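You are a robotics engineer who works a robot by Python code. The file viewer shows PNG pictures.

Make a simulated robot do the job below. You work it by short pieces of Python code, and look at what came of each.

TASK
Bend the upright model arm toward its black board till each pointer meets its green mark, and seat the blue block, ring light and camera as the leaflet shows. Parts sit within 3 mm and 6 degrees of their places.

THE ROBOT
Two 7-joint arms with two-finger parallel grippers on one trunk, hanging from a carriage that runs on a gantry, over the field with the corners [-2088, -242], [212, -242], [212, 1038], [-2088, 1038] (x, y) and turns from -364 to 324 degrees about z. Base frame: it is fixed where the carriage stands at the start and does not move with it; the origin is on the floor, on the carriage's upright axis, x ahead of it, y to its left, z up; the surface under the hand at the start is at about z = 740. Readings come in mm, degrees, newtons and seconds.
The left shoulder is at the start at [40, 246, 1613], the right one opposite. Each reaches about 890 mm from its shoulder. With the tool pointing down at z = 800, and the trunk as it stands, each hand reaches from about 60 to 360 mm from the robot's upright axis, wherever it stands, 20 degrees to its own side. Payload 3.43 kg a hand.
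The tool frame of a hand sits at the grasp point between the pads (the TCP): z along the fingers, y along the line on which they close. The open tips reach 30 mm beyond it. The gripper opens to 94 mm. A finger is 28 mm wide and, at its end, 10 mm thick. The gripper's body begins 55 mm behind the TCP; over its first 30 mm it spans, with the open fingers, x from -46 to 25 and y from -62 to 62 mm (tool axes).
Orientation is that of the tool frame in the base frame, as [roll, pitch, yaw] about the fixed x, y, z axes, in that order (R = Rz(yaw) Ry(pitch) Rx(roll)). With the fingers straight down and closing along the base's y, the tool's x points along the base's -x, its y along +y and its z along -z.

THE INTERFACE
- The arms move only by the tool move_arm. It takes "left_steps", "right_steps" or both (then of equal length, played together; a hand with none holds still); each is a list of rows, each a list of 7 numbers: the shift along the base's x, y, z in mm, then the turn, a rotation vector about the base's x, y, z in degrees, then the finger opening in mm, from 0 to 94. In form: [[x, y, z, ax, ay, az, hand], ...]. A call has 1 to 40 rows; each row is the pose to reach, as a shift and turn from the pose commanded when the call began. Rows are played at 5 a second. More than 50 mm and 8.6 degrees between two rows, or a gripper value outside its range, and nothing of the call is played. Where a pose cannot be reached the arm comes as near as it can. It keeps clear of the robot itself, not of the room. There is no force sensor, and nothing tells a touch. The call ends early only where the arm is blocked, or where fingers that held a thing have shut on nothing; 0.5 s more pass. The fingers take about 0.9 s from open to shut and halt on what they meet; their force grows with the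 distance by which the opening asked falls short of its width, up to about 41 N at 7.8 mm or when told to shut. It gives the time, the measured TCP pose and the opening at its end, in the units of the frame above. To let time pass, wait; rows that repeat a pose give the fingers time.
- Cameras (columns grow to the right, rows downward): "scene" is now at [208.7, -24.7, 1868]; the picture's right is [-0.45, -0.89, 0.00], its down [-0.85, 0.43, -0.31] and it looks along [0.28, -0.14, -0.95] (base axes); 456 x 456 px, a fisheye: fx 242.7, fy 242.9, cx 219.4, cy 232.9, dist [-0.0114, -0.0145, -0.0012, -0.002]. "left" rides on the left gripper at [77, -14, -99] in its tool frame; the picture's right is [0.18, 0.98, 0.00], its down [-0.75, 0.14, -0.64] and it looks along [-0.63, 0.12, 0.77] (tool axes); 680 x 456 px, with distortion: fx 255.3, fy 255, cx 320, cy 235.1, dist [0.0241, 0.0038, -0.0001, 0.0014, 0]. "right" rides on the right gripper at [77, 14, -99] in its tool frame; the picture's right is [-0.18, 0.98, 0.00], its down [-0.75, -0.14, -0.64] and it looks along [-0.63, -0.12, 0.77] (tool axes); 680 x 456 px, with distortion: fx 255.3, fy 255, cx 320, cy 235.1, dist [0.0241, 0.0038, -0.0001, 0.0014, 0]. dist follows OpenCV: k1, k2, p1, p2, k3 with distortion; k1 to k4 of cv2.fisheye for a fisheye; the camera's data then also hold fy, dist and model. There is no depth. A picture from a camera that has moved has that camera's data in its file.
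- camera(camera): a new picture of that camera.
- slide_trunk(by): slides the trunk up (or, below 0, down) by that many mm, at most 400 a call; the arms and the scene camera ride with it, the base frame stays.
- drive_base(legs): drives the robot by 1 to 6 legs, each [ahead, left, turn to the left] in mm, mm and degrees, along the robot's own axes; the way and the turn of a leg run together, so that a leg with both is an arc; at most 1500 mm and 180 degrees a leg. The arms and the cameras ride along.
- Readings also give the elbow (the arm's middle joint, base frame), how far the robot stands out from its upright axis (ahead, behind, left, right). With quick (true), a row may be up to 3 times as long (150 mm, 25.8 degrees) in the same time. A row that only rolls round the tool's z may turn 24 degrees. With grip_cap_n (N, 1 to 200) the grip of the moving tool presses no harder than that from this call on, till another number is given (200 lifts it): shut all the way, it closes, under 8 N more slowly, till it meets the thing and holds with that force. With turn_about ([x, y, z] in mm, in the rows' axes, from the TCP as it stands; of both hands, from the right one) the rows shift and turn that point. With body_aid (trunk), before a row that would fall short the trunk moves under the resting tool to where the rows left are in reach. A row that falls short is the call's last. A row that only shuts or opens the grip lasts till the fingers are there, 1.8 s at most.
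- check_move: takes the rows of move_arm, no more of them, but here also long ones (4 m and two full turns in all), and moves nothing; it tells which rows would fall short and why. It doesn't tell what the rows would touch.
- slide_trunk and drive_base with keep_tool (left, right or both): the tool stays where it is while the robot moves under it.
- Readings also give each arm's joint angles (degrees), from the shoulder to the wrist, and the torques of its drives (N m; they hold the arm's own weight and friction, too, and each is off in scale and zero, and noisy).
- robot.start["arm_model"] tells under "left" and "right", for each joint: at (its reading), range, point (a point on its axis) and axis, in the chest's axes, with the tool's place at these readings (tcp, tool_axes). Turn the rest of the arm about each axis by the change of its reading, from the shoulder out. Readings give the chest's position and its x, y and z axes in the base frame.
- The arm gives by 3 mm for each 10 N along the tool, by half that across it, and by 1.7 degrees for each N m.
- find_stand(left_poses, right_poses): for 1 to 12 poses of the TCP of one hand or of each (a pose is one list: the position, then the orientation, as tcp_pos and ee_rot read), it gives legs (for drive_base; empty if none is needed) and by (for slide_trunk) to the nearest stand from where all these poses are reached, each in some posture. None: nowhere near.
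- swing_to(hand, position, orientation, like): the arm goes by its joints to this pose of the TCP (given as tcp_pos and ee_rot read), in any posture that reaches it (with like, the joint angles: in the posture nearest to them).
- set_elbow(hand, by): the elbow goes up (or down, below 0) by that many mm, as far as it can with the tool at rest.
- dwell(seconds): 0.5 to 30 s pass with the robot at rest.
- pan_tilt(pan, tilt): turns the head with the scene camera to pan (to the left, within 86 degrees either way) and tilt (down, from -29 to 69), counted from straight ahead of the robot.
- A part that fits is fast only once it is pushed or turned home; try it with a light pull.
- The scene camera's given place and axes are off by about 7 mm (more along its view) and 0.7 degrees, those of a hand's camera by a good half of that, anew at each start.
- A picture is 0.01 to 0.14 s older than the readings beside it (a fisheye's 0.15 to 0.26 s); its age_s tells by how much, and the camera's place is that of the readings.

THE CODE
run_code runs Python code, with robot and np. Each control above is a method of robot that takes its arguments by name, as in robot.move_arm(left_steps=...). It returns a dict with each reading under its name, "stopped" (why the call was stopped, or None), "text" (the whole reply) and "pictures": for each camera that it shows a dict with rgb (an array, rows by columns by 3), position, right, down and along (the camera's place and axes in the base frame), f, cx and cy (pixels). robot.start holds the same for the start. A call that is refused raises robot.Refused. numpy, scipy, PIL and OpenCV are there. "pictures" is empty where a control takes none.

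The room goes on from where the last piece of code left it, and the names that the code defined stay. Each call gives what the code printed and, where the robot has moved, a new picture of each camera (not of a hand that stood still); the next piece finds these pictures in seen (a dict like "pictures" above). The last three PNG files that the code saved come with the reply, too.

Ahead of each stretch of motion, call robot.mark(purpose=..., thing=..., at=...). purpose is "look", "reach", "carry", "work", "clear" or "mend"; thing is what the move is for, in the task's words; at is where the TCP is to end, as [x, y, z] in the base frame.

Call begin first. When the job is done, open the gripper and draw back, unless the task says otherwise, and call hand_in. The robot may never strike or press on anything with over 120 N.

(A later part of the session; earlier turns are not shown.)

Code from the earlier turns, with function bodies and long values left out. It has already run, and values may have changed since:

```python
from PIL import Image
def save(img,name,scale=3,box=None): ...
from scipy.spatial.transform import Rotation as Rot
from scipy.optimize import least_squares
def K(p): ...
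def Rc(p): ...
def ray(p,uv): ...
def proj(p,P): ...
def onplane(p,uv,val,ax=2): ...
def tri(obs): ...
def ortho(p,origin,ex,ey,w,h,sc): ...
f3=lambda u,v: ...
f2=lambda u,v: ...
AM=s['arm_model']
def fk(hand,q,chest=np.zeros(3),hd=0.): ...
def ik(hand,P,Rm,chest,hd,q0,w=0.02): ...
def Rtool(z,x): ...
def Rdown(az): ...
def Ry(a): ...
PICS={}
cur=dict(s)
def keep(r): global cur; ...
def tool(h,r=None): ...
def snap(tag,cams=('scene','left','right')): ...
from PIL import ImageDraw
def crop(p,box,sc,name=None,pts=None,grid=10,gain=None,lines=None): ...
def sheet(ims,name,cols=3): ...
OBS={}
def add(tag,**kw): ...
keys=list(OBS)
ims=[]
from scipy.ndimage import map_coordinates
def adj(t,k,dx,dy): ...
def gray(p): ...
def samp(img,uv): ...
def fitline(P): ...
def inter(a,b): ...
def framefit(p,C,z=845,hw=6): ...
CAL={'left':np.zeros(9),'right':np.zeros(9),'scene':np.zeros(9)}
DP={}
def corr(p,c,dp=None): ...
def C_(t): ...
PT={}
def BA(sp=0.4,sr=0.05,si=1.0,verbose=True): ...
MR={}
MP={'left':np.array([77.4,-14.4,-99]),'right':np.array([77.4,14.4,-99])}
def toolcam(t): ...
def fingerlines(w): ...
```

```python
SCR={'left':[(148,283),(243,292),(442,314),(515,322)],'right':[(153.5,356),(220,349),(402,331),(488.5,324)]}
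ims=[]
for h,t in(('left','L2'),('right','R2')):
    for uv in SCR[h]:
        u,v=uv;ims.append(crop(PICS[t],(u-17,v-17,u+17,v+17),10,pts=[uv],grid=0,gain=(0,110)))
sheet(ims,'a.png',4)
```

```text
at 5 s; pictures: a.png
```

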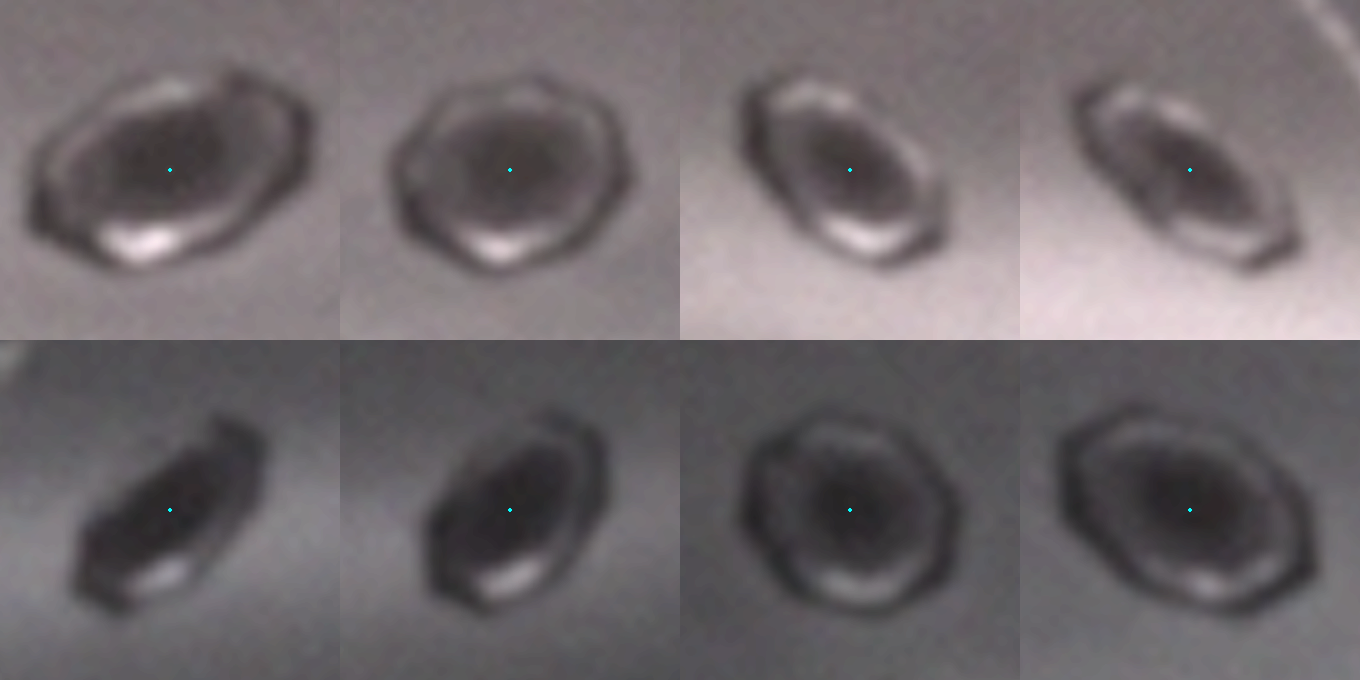

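```python
SCR={'left':[(148.2,283),(243.1,292.4),(441.7,313.9),(514.8,322.3)],'right':[(153.5,356.4),(220.5,349.3),(402,331.3),(488.3,324.2)]}
TIP=[('left',94.2,[(230.8,145.0),(232,191.5),(412.3,177),(394.3,217)]),('right',94.2,[(235,198.3),(252,234.5),(409.2,167.6),(407.5,211)])]
G0=np.array([13.5,30,0, 25,-60,20,40.]);GS=np.array([1,2,1.5, 10,10,10,10]);GP=G0.copy()
def tcam(h,c=None):
    p=dict(PICS[h[0].upper()+'0']);p['position']=MP[h];p['right'],p['down'],p['along']=MR[h].T
    return corr(p,CAL[h] if c is None else c)
def gripres(c,g):
    r=[]
    for i,h in enumerate(('left','right')):
        q=tcam(h,c[i])
        r.append(((proj(q,[[g[3],y,g[4]] for y in(-g[6],-g[5],g[5],g[6])])-SCR[h])/.4).ravel())
        for hh,w,uv in TIP:
            if hh==h:
                y=w/2+g[2];r.append(np.nan_to_num((proj(q,[[g[0],-y,g[1]],[-g[0],-y,g[1]],[g[0],y,g[1]],[-g[0],y,g[1]]])-np.array(uv,float))/.7).ravel())
    return np.concatenate(r+[(g-G0)/GS])
def BA(sp=0.4,sr=0.05,si=1.0,verbose=True):
    global GP
    from collections import Counter
    cnt=Counter(k for t,k in OBS);names=[k for k in cnt if cnt[k]>1];tags=sorted({t for t,k in OBS if k in names})
    X0=np.array([tri([(C_(t),uv) for (t,kk),uv in OBS.items() if kk==k])[0] for k in names])
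    cams=['left','right','scene'];idx={t:[(names.index(k),uv) for (tt,k),uv in OBS.items() if tt==t and k in names] for t in tags}
    idx={t:(np.array([a for a,b in v]),np.array([b for a,b in v])) for t,v in idx.items()}
    sig=np.array([0.25 if k[0] in 'FG' else 0.8 if k[0] in 'LT' else 0.45 for k in names])
    pr=np.array([[3]*3+[.3]*3+[si]*3]*2+[[5]*3+[.5]*3+[si]*3])
    nt=len(tags)
    def un(x): return x[:27].reshape(3,9),x[27:27+6*nt].reshape(-1,6),x[27+6*nt:-7].reshape(-1,3),x[-7:]
    def f(x):
        c,dp,X,g=un(x);r=[]
        for j,t in enumerate(tags):
            q=corr(PICS[t],c[cams.index(PICS[t]['cam'])],dp[j]);i,uv=idx[t]
            e=((proj(q,X[i])-uv)/sig[i,None]).ravel();r.append(e/(1+(e/2.5)**2)**.25)
        return np.concatenate(r+[(c/pr).ravel(),(dp/np.array([sp]*3+[sr]*3)).ravel(),gripres(c,g)])
    x0=np.r_[np.concatenate([CAL[c] for c in cams]),np.concatenate([DP.get(t,np.zeros(6)) for t in tags]),X0.ravel(),GP]
    r=least_squares(f,x0,method='trf',x_scale='jac',max_nfev=15);c,dp,X,GP=un(r.x);sd=np.sqrt(np.diag(np.linalg.inv(r.jac.T@r.jac)));sc_,_,sX,sg=un(sd)
    for i,n in enumerate(cams): CAL[n]=c[i]
    for j,t in enumerate(tags): DP[t]=dp[j]
    for i,k in enumerate(names): PT[k]=X[i]
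    print('chi2',2*r.cost,'dof',len(r.fun)-len(x0));print('grip',GP,sg)
    for i,n in enumerate(cams): print(n,c[i],'+-',sc_[i])
    if verbose:
        print('gripres',gripres(c,GP))
        for t in tags:
            i,uv=idx[t];e=proj(C_(t),X[i])-uv;print(t,DP[t],'rms %.2f'%np.sqrt((e**2).mean()),[(names[a],np.round(b,1).tolist()) for a,b in zip(i,e) if np.abs(b).max()>.8])
        for i,k in enumerate(names): print(k,X[i],sX[i])
add('L2',CT=(440+256/7,100+631/7));add('L0',CT=(110+143/7,110+362/7));add('L1',CT=(340+181/7,160+438/7))
add('L2',RC=(500.4,133.4));add('R0',RC=(456.6,178.6))
BA()
print(onplane(C_('L2'),[(491.5,169.5),(487,184.5)],765),onplane(C_('L0'),[(150.5,178),(168,175)],765))
```

```text
chi2 46.24888070962358 dof 82
grip [ 13.7   28.92   1.38  24.63 -66.1   21.85  39.77] [0.2  1.55 0.47 0.83 1.55 0.38 0.69]
left [-1.77  5.68  5.23 -0.26  0.5   0.24  0.67 -0.18 -0.15] +- [0.33 1.   1.53 0.17 0.12 0.06 0.79 0.49 0.75]
right [-1.24 -4.35 -0.24 -0.14 -0.21  0.24  0.06 -0.53 -0.4 ] +- [0.31 1.04 1.55 0.17 0.11 0.07 0.81 0.62 0.76]
scene [-0.  0.  0. -0.  0.  0. -0.  0. -0.] +- [5.  5.  5.  0.5 0.5 0.5 1.  1.  1. ]
gripres [-0.03 -0.18  0.12  0.19 -0.06 -0.02  0.06 -0.   -0.66 -0.1   0.24  0.77  0.02 -0.06 -0.92 -0.23 -0.04  0.18  0.06 -0.24  0.32  0.46 -0.17 -0.37 -0.4  -0.09
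 -0.15 -0.24 -0.22  0.56 -0.04 -0.71  0.2  -0.54  0.92 -0.04 -0.61  0.18 -0.02]
L0 [ 0.26  0.13  0.01  0.02 -0.03  0.02] rms 0.27 [('LA', [-0.2, 0.8])]
L1 [-0.42  0.17 -0.14  0.02  0.05 -0.  ] rms 0.27 [('LA', [-0.9, -0.3])]
L2 [ 0.38 -0.11  0.1  -0.01 -0.04 -0.01] rms 0.13 []
R0 [-0.13  0.13 -0.03  0.01  0.01  0.02] rms 0.21 []
R1 [-0.18 -0.08 -0.11 -0.02  0.03 -0.01] rms 0.18 []
R2 [ 0.09 -0.24  0.18 -0.03 -0.03 -0.02] rms 0.20 []
B1 [518.49 -47.69 833.79] [0.93 0.57 2.24]
B2 [ 517.93 -179.03  834.22] [1.03 0.74 2.34]
P1 [542.92 -32.35 751.87] [1.64 0.79 3.52]
D1 [528.96 -43.7  759.46] [1.88 1.02 4.22]
LA [ 469.09 -274.66  748.38] [1.21 1.1  2.65]
P2 [ 542.31 -238.66  753.02] [2.03 1.11 3.56]
D2 [ 529.25 -229.94  757.04] [1.87 1.04 3.42]
LC [ 449.18 -464.58  749.28] [2.03 3.36 6.48]
B3 [ 319.4  -178.98  832.4 ] [0.64 0.65 2.12]
B4 [318.91 -47.52 833.72] [0.59 0.56 3.74]
T3 [-259.95 -583.15  744.4 ] [3.28 3.83 5.52]
D4 [ 80.2  -43.49 755.68] [0.7  0.76 2.48]
G0 [ 142.75 -126.38  812.82] [0.58 0.73 2.21]
A0 [ 126.8  -149.75  842.19] [0.67 0.86 2.26]
F1 [ 440.33 -103.22  837.67] [0.67 0.53 2.07]
F2 [ 440.37 -123.48  837.79] [0.69 0.54 2.08]
F3 [ 396.77 -123.57  837.73] [0.61 0.52 2.02]
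F4 [ 396.94 -103.36  837.96] [0.6  0.51 2.01]
CT [ 611.51 -170.18  819.38] [2.09 1.43 3.3 ]
RC [628.38 -86.73 765.85] [1.87 0.86 3.12]
[[ 656.7  -148.88  765.  ]
 [ 668.13 -178.77  765.  ]] [[ 670.89 -178.81  765.  ]
 [ 658.19 -145.58  765.  ]]
at 5 s; pictures: none, as the robot has not moved
```

```python
a8=lambda u,v:(440+u/8,90+v/8); c8=lambda u,v:(140+u/8,70+v/8); b8=lambda u,v:(560+u/8,180+v/8)
tR={-4:(688,270),-3:(667,227),-2:(625,198),-1:(570,183),1:(436,210),2:(368,246),3:(308,292),4:(258,347),5:(222,405),6:(203,461),7:(200,514)}
tL={-6:(696,546),-5:(686,488),-4:(659,428),-3:(619,372),-2:(568,322),-1:(509,285),1:(379,256),2:(320,267),3:(274,294),4:(240,338),5:(220,388)}
for k,v in tR.items(): OBS[('R2',f'K{k}')]=np.array(a8(*v))
for k,v in tL.items(): OBS[('L2',f'K{k}')]=np.array(c8(*v))
for k in tR:
    if k in tL: print(k,tri([(C_('R2'),OBS[('R2',f'K{k}')]),(C_('L2'),OBS[('L2',f'K{k}')])]))
def circ(P):
    P=np.array(P)[:,:2];A=np.c_[2*P,np.ones(len(P))];x=np.linalg.lstsq(A,(P**2).sum(1),rcond=None)[0];c=x[:2];r=np.sqrt(x[2]+c@c);return c,r,np.std(np.linalg.norm(P-c,axis=1))
for t,T in(('R2',tR),('L2',tL)):
    P=onplane(C_(t),[OBS[(t,f'K{k}')] for k in T],812.5);c,r,e=circ(P);print(c,r,e,np.degrees(np.arctan2(P[:,1]-c[1],P[:,0]-c[0])))
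    for k in('G0','A0'): d=PT[k][:2]-c;print(k,np.degrees(np.arctan2(d[1],d[0])),np.hypot(*d))
def orthoimg(p,o,ex,ey,hw,hh,sc,step=10,gain=None):
    o=np.array(o,float);ex=np.array(ex,float);ey=np.array(ey,float)
    im=ortho(p,o-ex*hw-ey*hh,ex,ey,2*hw,2*hh,sc)
    if gain: im=np.clip((im.astype(float)-gain[0])*255/(gain[1]-gain[0]),0,255).astype(np.uint8)
    I=Image.fromarray(im);D=ImageDraw.Draw(I)
    for a in range(-int(hw//step),int(hw//step)+1):
        for b in range(-int(hh//step),int(hh//step)+1):
            x,y=(hw+a*step)*sc,(hh+b*step)*sc;r=3 if a==b==0 else 1;D.ellipse([x-r,y-r,x+r,y+r],fill='cyan')
    return I
sheet([orthoimg(C_(t),[143,-165,812.5],[1,0,0],[0,-1,0],55,55,6) for t in('R2','L2')],'a.png',2)
sheet([crop(PICS['S2'],(165,180,225,260),9),crop(PICS['S1'],(195,245,255,305),9)],'b.png',2)
```

```text
-4 (array([ 178.75, -144.88,  812.86]), [[-0.0, 0.1], [0.0, -0.1]])
-3 (array([ 172.27, -136.13,  813.36]), [[-0.0, 0.2], [0.0, -0.2]])
-2 (array([ 163.74, -129.6 ,  812.94]), [[-0.0, 0.1], [0.0, -0.1]])
-1 (array([ 153.91, -125.48,  812.46]), [[-0.0, 0.3], [0.0, -0.2]])
1 (array([ 132.24, -125.59,  812.51]), [[-0.0, 0.1], [0.0, -0.1]])
2 (array([ 121.98, -129.67,  812.56]), [[-0.0, 0.0], [0.0, -0.0]])
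3 (array([ 113.39, -136.07,  812.43]), [[0.0, -0.0], [-0.0, 0.0]])
4 (array([ 106.47, -144.76,  812.73]), [[-0.0, 0.0], [0.0, -0.0]])
5 (array([ 101.77, -154.36,  813.42]), [[0.0, -0.1], [-0.0, 0.1]])
[ 142.88 -165.9 ] 41.97673066591067 0.12994629048796083 [  30.19   44.72   59.79   74.95  104.76  119.93  134.73  149.86  164.94  179.71 -165.01]
G0 90.18335045610921 39.51605285956466
A0 134.89450579485688 22.785789251756068
[ 142.32 -166.81] 42.378908009110184 0.1803701166264346 [  1.18  15.87  30.82  45.48  60.08  74.27 103.84 118.8  133.17 148.64 163.33]
G0 89.39011117689587 40.43036945383343
A0 132.31409620692799 23.062405280620723
at 5 s; pictures: a.png, b.png
```

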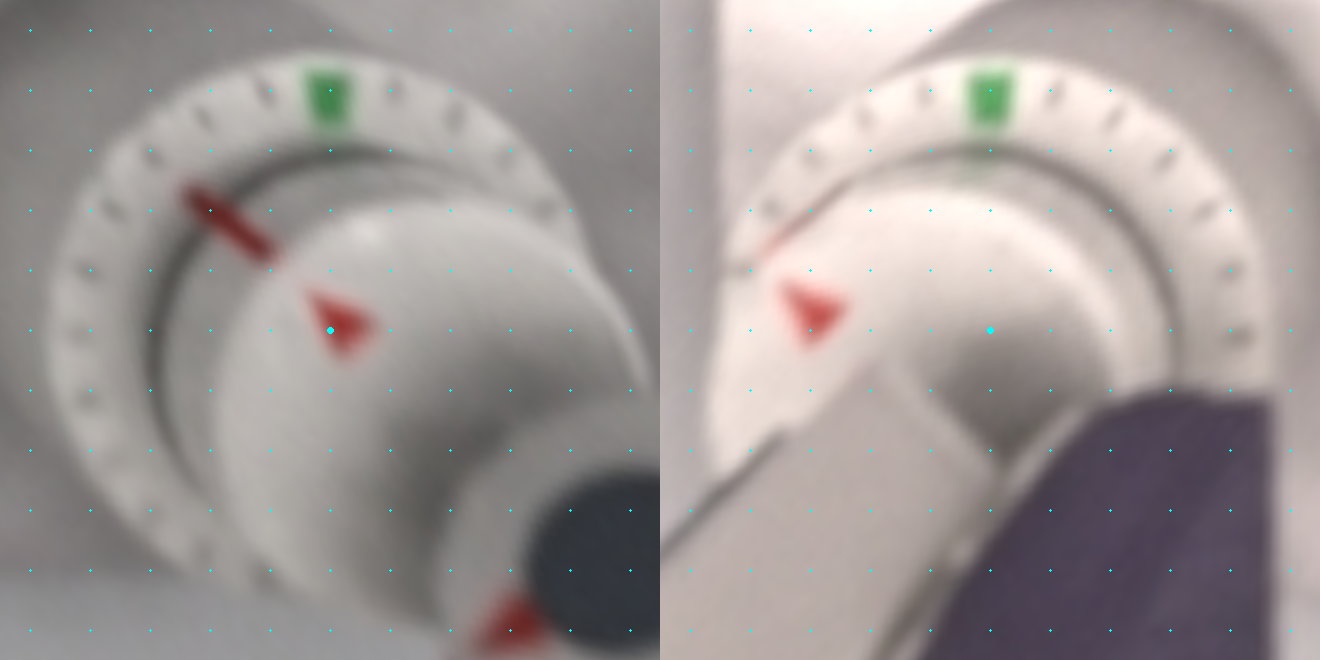

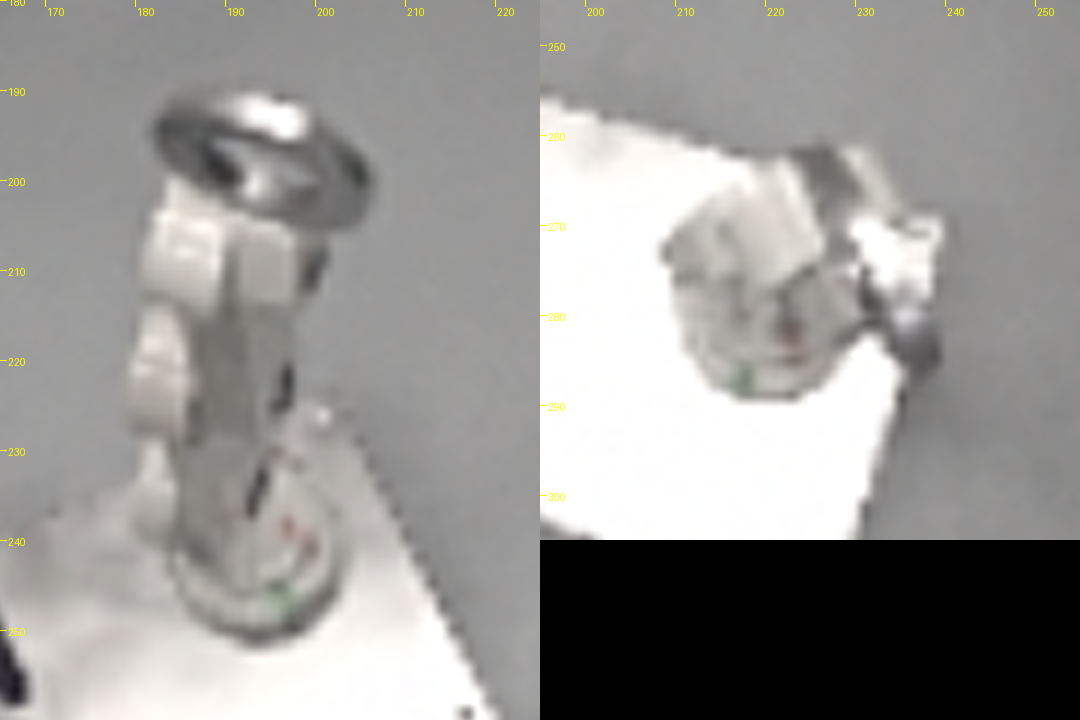

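```python
z8=lambda u,v:(170+(u+.5)/8-.5,190+(v+.5)/8-.5)
add('S0',B1=z8(184,440),B2=z8(390,342),B3=z8(554,652),B4=z8(343,760),P1=z8(151,452),P2=z8(468,308),P4=z8(521,1174),G0=z8(620,988),A0=z8(681,990),RC=z8(176,286),D4=z8(529,1147))
add('S1',G0=(195+203/9,245+378/9))
z5=lambda u,v:(60+(u+.5)/5-.5,100+(v+.5)/5-.5)
add('S2',G0=(165+281/9,180+599/9),A0=(165+290/9,180+524/9),D4=z5(786,799),P4=z5(806,806),T3=z5(855,253))
BA(verbose=False)
ring=tri([(C_('S0'),z8(855,1097)),(C_('S2'),(194.2,197.8)),(C_('S1'),(232.5,274))]);print(ring)
BX=np.array([142.8,-166,0.]);u0=np.array([np.cos(np.radians(45)),np.sin(np.radians(45)),0]);h0=np.array([-u0[1],u0[0],0])
print((ring[0]-BX)@u0,(ring[0]-BX)@h0)
def onpl(p,uv,o,n):
    d=np.atleast_2d(ray(p,uv));t=((o-p['position'])@n)/(d@n);X=p['position']+d*t[:,None];return X if len(X)>1 else X[0]
for n,o in dict(sh=[('R2',a8(662,558)),('L2',c8(222,600))],el=[('R2',b8(600,385)),('S2',(193.6,234.5))]).items():
    X,e=tri([(C_(t),uv) for t,uv in o]);print(n,X,e,(X-BX)@u0,(X-BX)@h0)
for uv in [(193.6,234.5),(196.5,223),(200,210),(194.2,197.8),(182,194),(206.3,200.5)]:
    X=onpl(C_('S2'),uv,BX,u0);print(uv,X,(X-BX)@h0)
sheet([orthoimg(C_(t),BX+h0*30+[0,0,1050],h0,[0,0,-1],90,290,2,step=20) for t in('S2','L2','S0')]+[orthoimg(C_('R2'),BX+h0*60+[0,0,1050],-u0,[0,0,-1],90,290,2,step=20)],'a.png',4)
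```

```text
chi2 62.21480135301528 dof 124
grip [ 13.66  28.8    1.27  24.47 -65.97  21.83  39.73] [0.2  1.53 0.46 0.82 1.52 0.38 0.68]
left [-1.82  5.77  5.47 -0.26  0.52  0.23  0.74 -0.15 -0.04] +- [0.32 0.99 1.5  0.17 0.12 0.06 0.78 0.49 0.74]
right [-1.18 -4.27  0.04 -0.14 -0.21  0.25 -0.06 -0.45 -0.34] +- [0.3  1.03 1.52 0.17 0.11 0.07 0.8  0.61 0.75]
scene [ 0.77  0.79 -0.39 -0.05  0.07 -0.07  0.01  0.06 -0.06] +- [4.32 4.07 3.82 0.28 0.28 0.17 0.8  0.91 0.92]
(array([ 102.8 , -132.04, 1257.54]), [[-0.4, -0.1], [0.6, -0.2], [-0.3, -0.5]])
-4.266232033622744 52.29941004084555
sh [ 134.4  -156.41  892.61] [[0.0, -0.1], [-0.0, 0.1]] 0.8370224813460976 12.71911077548859
el [ 131.78 -126.28 1039.98] [[21.0, -24.3], [0.1, -5.6]] 20.29362838423564 35.87892743325372
(193.6, 234.5) [ 134.65 -157.85  890.15] 11.524248284759736
(196.5, 223) [ 114.35 -137.55 1053.96] 40.231191469318674
(200, 210) [  97.36 -120.56 1188.09] 64.25616666981627
(194.2, 197.8) [ 105.46 -128.66 1264.47] 52.80235458663765
(182, 194) [ 131.74 -154.94 1264.97] 15.639193323103239
(206.3, 200.5) [  79.76 -102.96 1271.32] 89.15528838006335
at 5 s; pictures: a.png
```

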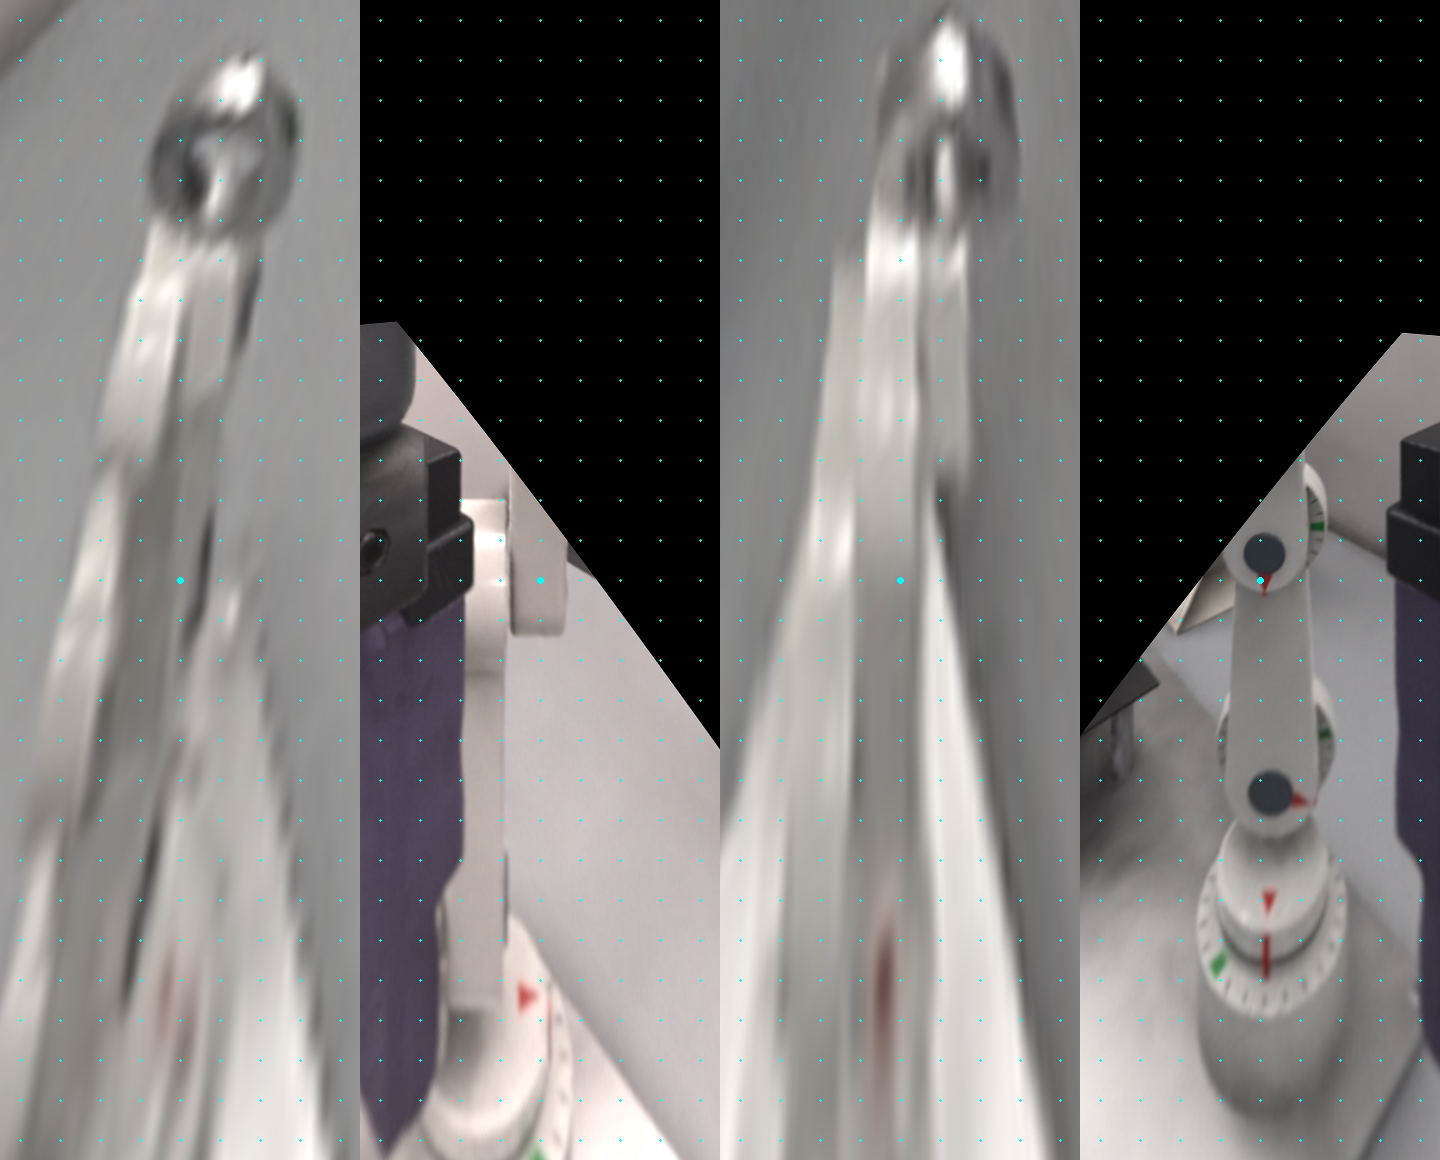

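```python
def Rz(a): return Rot.from_euler('z',a,degrees=True).as_matrix()
def Rx(a): return Rot.from_euler('x',a,degrees=True).as_matrix()
M=dict(z1=892.,L1=160.,L2=136.,L3=72.,hr=53.)
def holder(q,M=M):
    # frame at the ring's middle: z along link, y along hinge (to the front)
    a=np.radians(np.cumsum(q[1:]));L=[M['L1'],M['L2'],M['L3']]
    p=np.array([np.sin(a)@L,M['hr'],M['z1']+np.cos(a)@L])
    return BX+Rz(q[0])@p,Rz(q[0])@Ry(np.degrees(a[2]))
for cz in(1340,):
  for tilt in(0,-20,20):
    ch=np.array([197,380,cz]);q=[20,0,-20,110,20,-30,0];print(cz,tilt)
    Rg=Rx(tilt)@Rtool([0,-1,0],[0,0,-1]);pg=-Rg[:,2]*30
    for mq in[(45,0,0,0),(22,0,0,0),(0,0,0,0),(0,17,0,0),(0,35,0,0),(0,35,40,-15),(0,35,85,-30)]:
        P,R=holder(np.array(mq,float));q,e=ik('right',P+R@pg,R@Rg,ch,-89,q);print('  ',mq,np.round(P+R@pg),np.round(q),round(e,1),np.round(fk('right',q,ch,-89)[2][3]))
ch=np.array([197,380,1340])
for P,R in[((664,-164,778),Rdown(-69)),((664,-164,900),Rdown(-69)),((419,-113,866),Rdown(0)),((419,-113,900),Rdown(0)),((640,-130,1000),Rdown(-80)@Ry(-30))]:
    q,e=ik('left',np.array(P,float),R,ch,-89,[10,15,0,90,0,-60,0]);print(P,R[:,2],np.round(q),round(e,1))
sheet([orthoimg(C_('R2'),BX+h0*h+[0,0,z],-u0,[0,0,-1],45,45,6) for h,z in((12,892),(-14,892),(39,1052),(13,1052))],'a.png',2)
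```

```text
1340 0
   (45, 0, 0, 0) [  84. -107. 1260.] [ 12.  44. -11. 136. -29. -19.  63.] 0.0 [-278.  250. 1104.]
   (22, 0, 0, 0) [ 112.  -89. 1260.] [  9.  27. -34. 144.  18. -51.  14.] 0.3 [-185.  258. 1038.]
   (0, 0, 0, 0) [ 143.  -83. 1260.] [  1. -14. -49. 137.  61. -28. -53.] 0.0 [  56.  313. 1017.]
   (0, 17, 0, 0) [ 250.  -83. 1244.] [  3. -21. -58. 120.  65. -17. -65.] 0.0 [  99.  306. 1035.]
   (0, 35, 0, 0) [ 354.  -83. 1193.] [ 17. -23. -70.  94.  79. -16. -64.] 0.0 [ 113.  242. 1055.]
   (0, 35, 40, -15) [ 428.  -83. 1094.] [ 28. -23. -87.  68.  84. -27. -59.] 19.5 [ 115.  196. 1076.]
   (0, 35, 85, -30) [424. -83. 955.] [ 26. -23. -97.  45.  79. -29. -62.] 29.9 [ 115.  211. 1069.]
1340 -20
   (45, 0, 0, 0) [  85. -109. 1250.] [  1.  33. -13. 130. -12.   1.  41.] 0.0 [-227.  298. 1053.]
   (22, 0, 0, 0) [ 112.  -91. 1250.] [ -7.  14. -25. 137.   9. -15.   5.] 0.0 [-115.  346. 1007.]
   (0, 0, 0, 0) [ 143.  -85. 1250.] [-11.  -8. -39. 131.  30.  -4. -32.] 0.0 [  20.  376. 1009.]
   (0, 17, 0, 0) [ 247.  -85. 1234.] [ -7. -14. -48. 119.  33.   0. -50.] 0.0 [  53.  357. 1016.]
   (0, 35, 0, 0) [ 348.  -85. 1185.] [ -3. -18. -54. 102.  36.   5. -63.] 0.0 [  82.  337. 1026.]
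   (0, 35, 40, -15) [ 419.  -85. 1089.] [  1. -20. -57.  83.  39.   8. -76.] 0.0 [  94.  314. 1032.]
   (0, 35, 85, -30) [414. -85. 955.] [  5. -17. -59.  67.  42.   7. -89.] 0.0 [  76.  295. 1026.]
1340 20
   (45, 0, 0, 0) [  85. -109. 1270.] [ 41.  51. -21. 135. -58. -23.  95.] 0.0 [-301.  164. 1190.]
   (22, 0, 0, 0) [ 112.  -91. 1270.] [ 77.  43. -59. 142. -84. -55. 151.] 0.1 [-255.   69. 1297.]
   (0, 0, 0, 0) [ 143.  -85. 1270.] [ 96.  37. -82. 136. -84. -59. 172.] 70.6 [-222.   45. 1374.]
   (0, 17, 0, 0) [ 253.  -85. 1254.] [ 117.    5. -100.  113.  -84.  -39.  172.] 90.1 [ -45.   31. 1491.]
   (0, 35, 0, 0) [ 360.  -85. 1202.] [ 122.  -23. -111.   92.  -84.  -29.  172.] 73.8 [ 115.   77. 1489.]
   (0, 35, 40, -15) [ 437.  -85. 1099.] [  67.  -23. -102.   71.  -10. -111.   53.] 20.1 [ 117.   65. 1217.]
   (0, 35, 85, -30) [435. -85. 955.] [  60.  -23. -120.   62.   -8. -105.   38.] 66.5 [ 113.   85. 1176.]
(664, -164, 778) [ 0.  0. -1.] [ 30.  12.  19.  47.  -2. -79.  -0.] 0.0
(664, -164, 900) [ 0.  0. -1.] [  27.   11.   19.   71.    2. -100.   -4.] 0.0
(419, -113, 866) [ 0.  0. -1.] [  14.    4.  -17.   88.   38. -103.   67.] 0.0
(419, -113, 900) [ 0.  0. -1.] [  15.    6.  -17.   92.   35. -108.   71.] 0.0
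(640, -130, 1000) [ 0.09 -0.49 -0.87] [ 14.  -5.  31. 109.  -3. -91. -20.] 0.0
at 5 s; pictures: a.png
```

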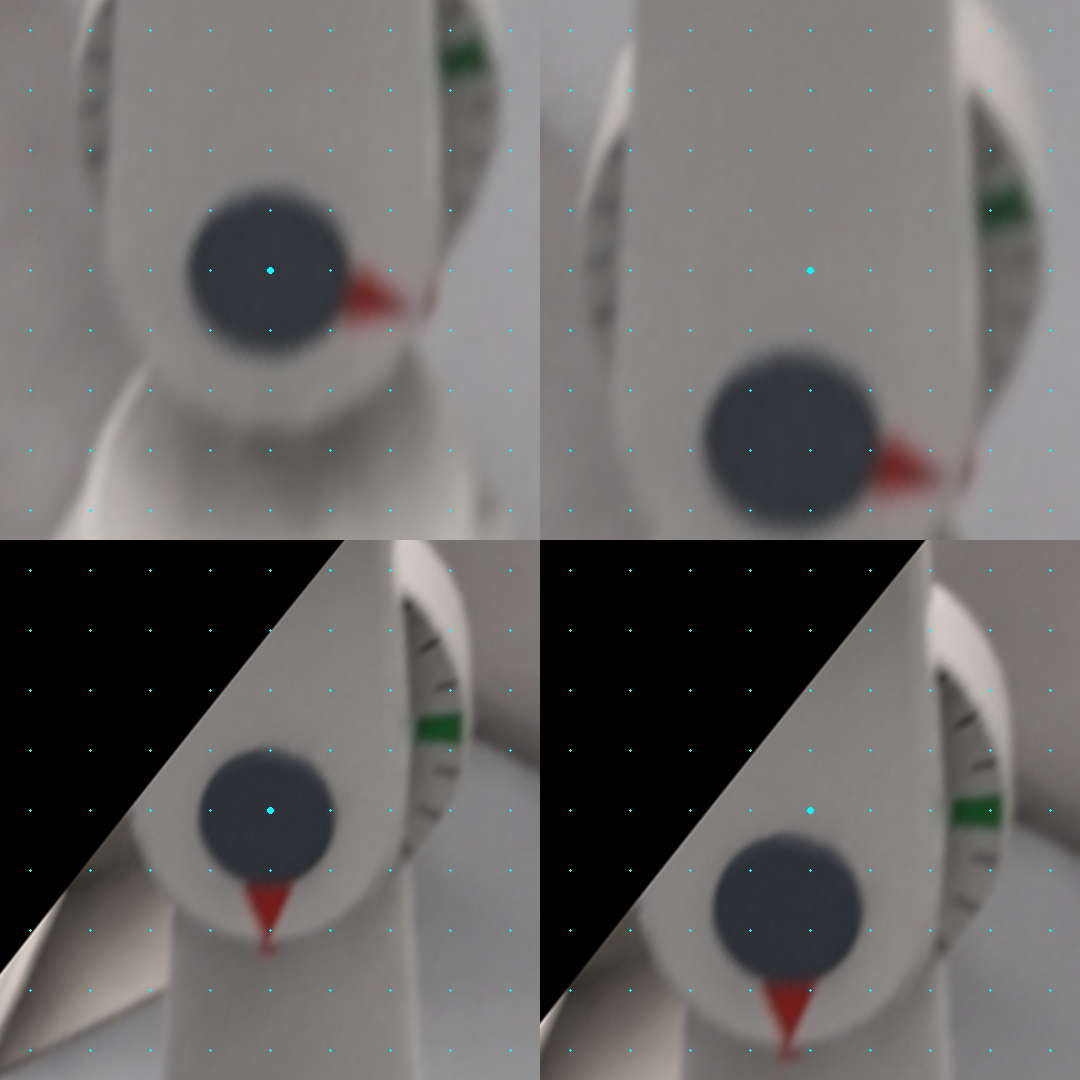

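```python
from scipy.spatial.transform import Slerp
from scipy.interpolate import splprep,splev,BSpline
CMD={}
def pose(h):
    r=robot.camera(camera=h);keep(r);p=r['pictures'][h]
    R=Rc(p)@MR[h].T;return p['position']-R@MP[h],R
def cpose(t):
    p=PICS[t];h=p['cam'];R=Rc(p)@MR[h].T;return p['position']-R@MP[h],R
for h in('left','right'): CMD[h]=[*pose(h),94.]
print(CMD)
def curve(h,P,R=None,w=None,via=(),rs=(0,1),ws=(0,1)):
    P0,R0_,w0=CMD[h];R=R0_ if R is None else R;w=w0 if w is None else w
    C=np.array([P0,*via,P],float);k=min(2,len(C)-1)
    kn=np.r_[[0]*k,np.linspace(0,1,len(C)-k+1),[1]*k];X=BSpline(kn,C,k)(np.linspace(0,1,400))
    sl=np.r_[0,np.cumsum(np.linalg.norm(np.diff(X,axis=0),axis=1))]+np.linspace(0,1e-6,400);sl/=sl[-1]
    rv=Rot.from_matrix(R@R0_.T).as_rotvec()
    def f(t):
        a=np.clip((t-rs[0])/(rs[1]-rs[0]),0,1);b=np.clip((t-ws[0])/(ws[1]-ws[0]),0,1)
        return np.array([np.interp(t,sl,X[:,i]) for i in range(3)]),Rot.from_rotvec(rv*a).as_matrix()@R0_,w0+(w-w0)*b
    return f
def ease(t,a=0.25):
    v=1/(1-a)
    return v*t*t/(2*a) if t<a else 1-v*(1-t)**2/(2*a) if t>1-a else v*(t-a/2)
def torows(h,poses):
    P0,R0_,_=CMD[h]
    return [[*map(float,p-P0),*map(float,np.degrees(Rot.from_matrix(R@R0_.T).as_rotvec())),float(w)] for p,R,w in poses]
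def plan(fs,vmax=45,amax=8,nmin=1):
    for n in range(nmin,41):
        ps={h:[f(ease(i/n)) for i in range(n+1)] for h,f in fs.items()}
        if all(np.linalg.norm(a[0]-b[0])<=vmax and np.degrees(Rot.from_matrix(a[1]@b[1].T).magnitude())<=amax for v in ps.values() for a,b in zip(v,v[1:])): return {h:v[1:] for h,v in ps.items()}
    raise ValueError('too long')
def status(hs=('left','right')):
    for h in hs:
        P,R=pose(h);print(h,'at',P,'err',P-CMD[h][0],np.degrees(Rot.from_matrix(R@CMD[h][1].T).as_rotvec()),'read',cur[h+'_tcp_pos'],'w',cur[h+'_grip_width'],'q',cur[h+'_joint angles'],'tau',cur[h+'_joint torques'])
def play(ps,check=False,**kw):
    a={h+'_steps':torows(h,v) for h,v in ps.items()}
    if check: print(len(list(ps.values())[0]),robot.check_move(**a)['text']);return
    r=keep(robot.move_arm(**a,**kw))
    for h,v in ps.items(): CMD[h]=list(v[-1])
    print('t',r['time_s'],'stopped',r['stopped'],[l for l in r['text'].split('\n') if l.split(':')[0] not in r]);status(list(ps));return r
def go(vmax=45,amax=8,nmin=1,check=False,kw={},**fs): return play(plan(fs,vmax,amax,nmin),check,**kw)
Rh=Rtool([0,-1,0],[0,0,-1])
fl=curve('left',[630,-150,1000],Rdown(-69)@Ry(-42))
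fr=curve('right',[-45,5,1170],Rz(45)@Rx(22)@Rh)
print(fr(1))
go(left=fl,right=fr,check=True)
```

```text
{'left': [array([ 307.39,  -67.78, 1114.67]), array([[-0.02,  1.  ,  0.  ],
       [ 1.  ,  0.02,  0.  ],
       [ 0.  ,  0.  , -1.  ]]), 94.0], 'right': [array([-108.15,  -54.18, 1111.64]), array([[-0.02,  1.  , -0.  ],
       [ 1.  ,  0.02, -0.  ],
       [-0.  , -0.  , -1.  ]]), 94.0]}
(array([ -45.,    5., 1170.]), array([[-0.26,  0.71,  0.66],
       [ 0.26,  0.71, -0.66],
       [-0.93, -0.  , -0.37]]), np.float64(94.0))
14 right hand would fall short: row 5, 6, 7, 8, 9, 10, 11, 12, 13, 14 (row 5: the arm would meet the robot's body; short by 12.0 mm and 10.0 degrees; another posture of the arm reaches the last pose; with body_aid the robot looks for a place from which the rows are in reach)
at 5 s; pictures: scene
```

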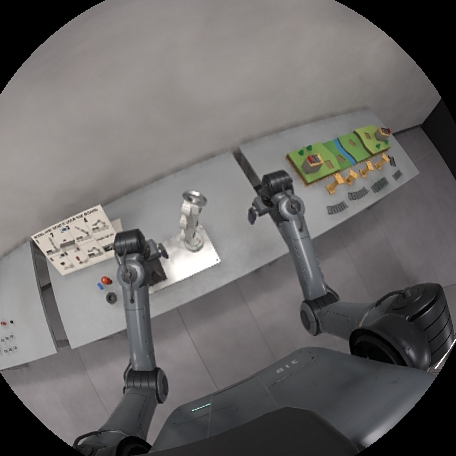

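```python
def ikall(h,P,R,ch,hd):
    out=[];rg=np.array(AM[h]['range'])
    q=np.array([10,10,-20,100,10,-20,0.])
    for q2 in(-20,-10,0,10,20,30,45):
        def f(x):
            qq=np.insert(x,1,q2);p,Rr,_=fk(h,qq,ch,hd);return np.r_[p-P,np.degrees(Rot.from_matrix(Rr@R.T).as_rotvec())*4]
        lo,hi=np.delete(rg,1,0).T
        r=least_squares(f,np.clip(np.delete(q,1),lo+1,hi-1),bounds=(lo,hi),max_nfev=40)
        if np.linalg.norm(r.fun)<1: q=np.insert(r.x,1,q2);out.append(np.round(q).astype(int).tolist())
    return out
for ch,tilt in[((197,380,1340),-15),((197,380,1340),-30),((197,500,1340),-15)]:
    print(ch,tilt);Rg=Rx(tilt)@Rh
    for mq in[(45,0,0,0),(0,0,0,0),(0,30,0,0),(0,30,45,-15),(0,30,90,-30)]:
        P,R=holder(np.array(mq,float));o=ikall('right',P,R@Rg,np.array(ch,float),-89);print('  ',mq,[a[1] for a in o],o[:1],o[-1:])
def chk(h,ps):
    t=robot.check_move(**{h+'_steps':torows(h,ps)})['text'];return t
for P,az,t in[([-45,5,1170],30,22),([-20,-10,1190],45,22),([0,-25,1220],45,-15),([-45,-40,1170],45,22)]:
    print(P,az,t,chk('right',plan({'right':curve('right',P,Rz(az)@Rx(t)@Rh)})['right']))
```

```text
(197, 380, 1340) -15
   (45, 0, 0, 0) [-20, -10, 0, 10, 20, 30, 45] [[11, -20, 23, 126, -74, -19, 27]] [[15, 45, -29, 129, -1, -7, 49]]
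   (0, 0, 0, 0) [-20, -10, 0, 10] [[-11, -20, -33, 130, 22, -12, -38]] [[18, 10, -59, 128, 67, -21, -25]]
   (0, 30, 0, 0) [-20, -10] [[2, -20, -53, 104, 43, -2, -60]] [[20, -10, -68, 101, 65, -13, -48]]
   (0, 30, 45, -15) [-20] [[13, -20, -64, 77, 54, -2, -68]] [[13, -20, -64, 77, 54, -2, -68]]
   (0, 30, 90, -30) [-20] [[11, -20, -62, 59, 50, 5, -83]] [[11, -20, -62, 59, 50, 5, -83]]
(197, 380, 1340) -30
   (45, 0, 0, 0) [-20, -10, 0, 10, 20, 30, 45] [[6, -20, 20, 120, -64, -1, 17]] [[19, 45, -43, 122, 20, 8, 44]]
   (0, 0, 0, 0) [-20, -10, 0, 10, 20] [[-13, -20, -25, 124, 6, 7, -31]] [[32, 20, -76, 119, 79, -9, -9]]
   (0, 30, 0, 0) [-20, -10, 0] [[-5, -20, -41, 103, 15, 10, -60]] [[28, 0, -75, 98, 62, -5, -34]]
   (0, 30, 45, -15) [-20, -10] [[0, -20, -45, 85, 17, 9, -80]] [[16, -10, -65, 83, 40, 2, -61]]
   (0, 30, 90, -30) [-20, -10] [[-1, -20, -37, 74, 9, 8, -106]] [[10, -10, -59, 71, 30, 2, -84]]
(197, 500, 1340) -15
   (45, 0, 0, 0) [-20, -10, 0, 10, 20, 30, 45] [[29, -20, 29, 99, -71, -23, 14]] [[42, 45, -51, 106, 6, 1, 59]]
   (0, 0, 0, 0) [-20, -10, 0, 10, 20] [[10, -20, -21, 110, 20, -14, -27]] [[47, 20, -73, 105, 72, -37, 6]]
   (0, 30, 0, 0) [-20, -10] [[21, -20, -44, 85, 40, -6, -45]] [[34, -10, -61, 82, 56, -18, -30]]
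   (0, 30, 45, -15) [-20] [[38, -20, -71, 53, 55, -14, -40]] [[38, -20, -71, 53, 55, -14, -40]]
   (0, 30, 90, -30) [] [] []
[-45, 5, 1170] 30 22 every row is in reach
[-20, -10, 1190] 45 22 right hand would fall short: row 5, 6, 7, 8, 9, 10, 11, 12, 13, 14 (row 5: the arm would meet the robot's body; short by 6.0 mm and 4.0 degrees; another posture of the arm reaches the last pose; with body_aid the robot looks for a place from which the rows are in reach)
[0, -25, 1220] 45 -15 right hand would fall short: row 5, 6, 7, 8, 9, 10, 11, 12, 13, 14, 15, 16, 17, 18, 19 (row 5: the arm would meet the robot's body; short by 8.0 mm and 6.0 degrees; another posture of the arm reaches the last pose; with body_aid the robot looks for a place from which the rows are in reach)
[-45, -40, 1170] 45 22 right hand would fall short: row 5, 6, 7, 8, 9, 10, 11, 12, 13, 14 (row 5: the arm would meet the robot's body; short by 9.0 mm and 9.0 degrees; another posture of the arm reaches the last pose; with body_aid the robot looks for a place from which the rows are in reach)
at 5 s; pictures: scene
```

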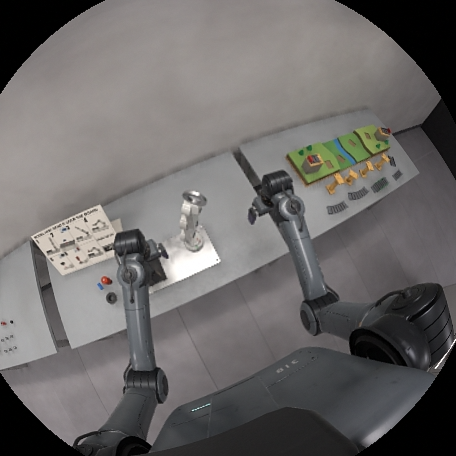

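```python
M['L3']=76.
def link1(q,d=98): return BX+Rz(q[0])@(np.array([0,0,M['z1']])+Ry(q[1])@np.array([0,0,d])),Rz(q[0])@Ry(q[1])
ch=np.array([197,380,1340.])
for tilt in(0,15,-15):
    for mq in[(45,0),(0,0),(0,30)]:
        P,R=link1(mq);o=ikall('right',P,R@Rx(tilt)@Rh,ch,-89);print('R',tilt,mq,[a[1] for a in o],o[-2:])
for cz in(1340,1480):
  for tilt in(0,20):
    for mq in[(0,0,0,0),(0,30,0,0),(0,30,45,-15),(0,30,90,-30)]:
        P,R=holder(np.array(mq,float));o=ikall('left',P,R@Rx(tilt)@Rh,np.array([197,380,cz]),-89);print('L',cz,tilt,mq,[a[1] for a in o],o[2:4])
for P,az,t in[([-45,5,1140],30,15),([-30,10,1140],33,15),([-30,20,1120],30,15)]:
    print(P,az,t,chk('right',plan({'right':curve('right',P,Rz(az)@Rx(t)@Rh)})['right']))
```

```text
R 0 (45, 0) [-20, -10, 0, 10, 20, 30] [[3, 20, -23, 96, -20, 6, 19], [9, 30, -38, 97, -5, 7, 29]]
R 0 (0, 0) [-20, -10, 0, 10] [[-3, 0, -36, 96, 37, -2, -4], [7, 10, -52, 94, 53, -9, 7]]
R 0 (0, 30) [-20, -10, 0, 10] [[5, 0, -49, 87, 50, -3, -27], [25, 10, -80, 81, 73, -23, -10]]
R 15 (45, 0) [-20, -10, 0, 10, 20, 30, 45] [[11, 30, -33, 103, -18, -12, 32], [34, 45, -70, 104, 5, -11, 50]]
R 15 (0, 0) [-20, -10, 0, 10, 20] [[8, 10, -51, 101, 52, -30, 1], [25, 20, -74, 99, 66, -42, 15]]
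R 15 (0, 30) [-20, -10, 0] [[3, -10, -43, 89, 54, -13, -41], [14, 0, -60, 86, 68, -26, -29]]
R -15 (45, 0) [-20, -10, 0, 10, 20, 30] [[5, 20, -29, 87, -10, 27, 19], [15, 30, -51, 87, 15, 26, 35]]
R -15 (0, 0) [-20, -10, 0, 10] [[-1, 0, -37, 86, 39, 19, 3], [12, 10, -60, 81, 62, 7, 18]]
R -15 (0, 30) [-20, -10, 0, 10] [[2, 0, -41, 82, 36, 17, -26], [18, 10, -70, 77, 63, 2, -7]]
L 1340 0 (0, 0, 0, 0) [-20] []
L 1340 0 (0, 30, 0, 0) [-20, -10, 0, 10, 20] [[-2, 0, -34, 136, 42, -35, 1], [5, 10, -42, 136, 54, -37, 5]]
L 1340 0 (0, 30, 45, -15) [-20, -10, 0, 10, 20, 30, 45] [[-19, 0, -6, 129, 5, -20, 56], [-18, 10, -13, 129, 15, -20, 60]]
L 1340 0 (0, 30, 90, -30) [-20, -10, 0, 10, 20, 30] [[-21, 0, -6, 108, 4, 3, 88], [-19, 10, -15, 107, 17, 2, 95]]
L 1340 20 (0, 0, 0, 0) [10] []
L 1340 20 (0, 30, 0, 0) [-20, -10, 0, 10, 20, 30, 45] [[8, 0, -31, 139, 51, -68, -7], [12, 10, -35, 139, 51, -69, 4]]
L 1340 20 (0, 30, 45, -15) [-20, -10, 0, 10, 20, 30, 45] [[-12, 0, 14, 130, -38, -32, 81], [-14, 10, 8, 131, -29, -30, 85]]
L 1340 20 (0, 30, 90, -30) [-20, -10, 0, 10, 20, 30, 45] [[-17, 0, 11, 105, -32, 3, 92], [-18, 10, 2, 106, -19, 6, 99]]
L 1480 0 (0, 0, 0, 0) [-20, -10] []
L 1480 0 (0, 30, 0, 0) [-20, -10, 0, 10, 20, 30] [[-17, 0, -25, 122, 24, -13, 17], [-11, 10, -34, 121, 35, -15, 22]]
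L 1480 0 (0, 30, 45, -15) [-20, -10, 0, 10, 20, 30] [[-21, 0, -5, 108, 4, 3, 58], [-19, 10, -14, 108, 16, 2, 65]]
L 1480 0 (0, 30, 90, -30) [-20, -10, 0, 10, 20] [[-13, 0, -6, 78, 5, 25, 91], [-10, 10, -23, 77, 25, 22, 106]]
L 1480 20 (0, 0, 0, 0) [-20] []
L 1480 20 (0, 30, 0, 0) [-20, -10, 0, 10, 20, 30, 45] [[-14, 0, -17, 129, 9, -42, 23], [-10, 10, -24, 129, 16, -43, 29]]
L 1480 20 (0, 30, 45, -15) [-20, -10, 0, 10, 20, 30, 45] [[-18, 0, 10, 111, -29, -11, 66], [-19, 10, 2, 112, -18, -9, 72]]
L 1480 20 (0, 30, 90, -30) [-20, -10, 0, 10, 20, 30] [[-9, 0, 13, 73, -37, 22, 77], [-10, 10, -4, 76, -17, 27, 92]]
[-45, 5, 1140] 30 15 every row is in reach
[-30, 10, 1140] 33 15 every row is in reach
[-30, 20, 1120] 30 15 every row is in reach
at 5 s; pictures: scene
```

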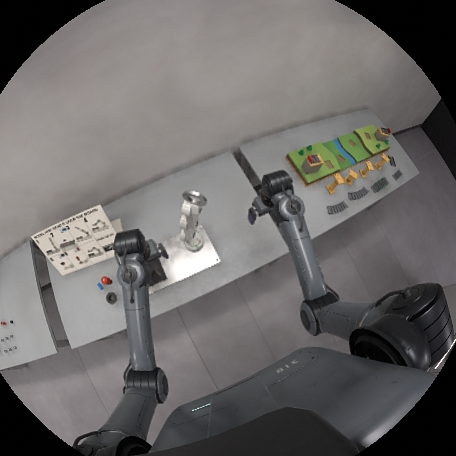

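```python
robot.mark(purpose='reach',thing='model arm',at=[-30,10,1125])
go(left=curve('left',[630,-150,1000],Rdown(-69)@Ry(-42)),right=curve('right',[-30,10,1125],Rz(33)@Rx(13)@Rh))
snap(3)
save(PICS['L3']['rgb'][::-1,::-1],'a.png',2)
save(PICS['R3']['rgb'][::-1,::-1],'b.png',2)
```

```text
t 9.3 stopped None []
left at [ 632.03 -149.53  999.62] err [ 2.03  0.47 -0.38] [ 0.04  0.12 -0.06] read [631.4, -150.2, 999.9] w 94.2 q [3.8, 11.1, 6.3, 66.1, 0.6, -30.6, 16.3] tau [11.77, 4.65, 0.37, 8.62, 0.68, 0.56, 0.03]
right at [ -31.72   10.88 1124.47] err [-1.72  0.88 -0.53] [-0.14  0.16 -0.01] read [-31.8, 10.5, 1126.1] w 94.2 q [-23.9, -6.5, 31.4, 97.9, -63.1, 0.4, -11.2] tau [1.03, 1.58, -0.21, 8.07, -0.34, 1.01, -0.04]
at 9 s; pictures: scene, right, left, a.png, b.png
```

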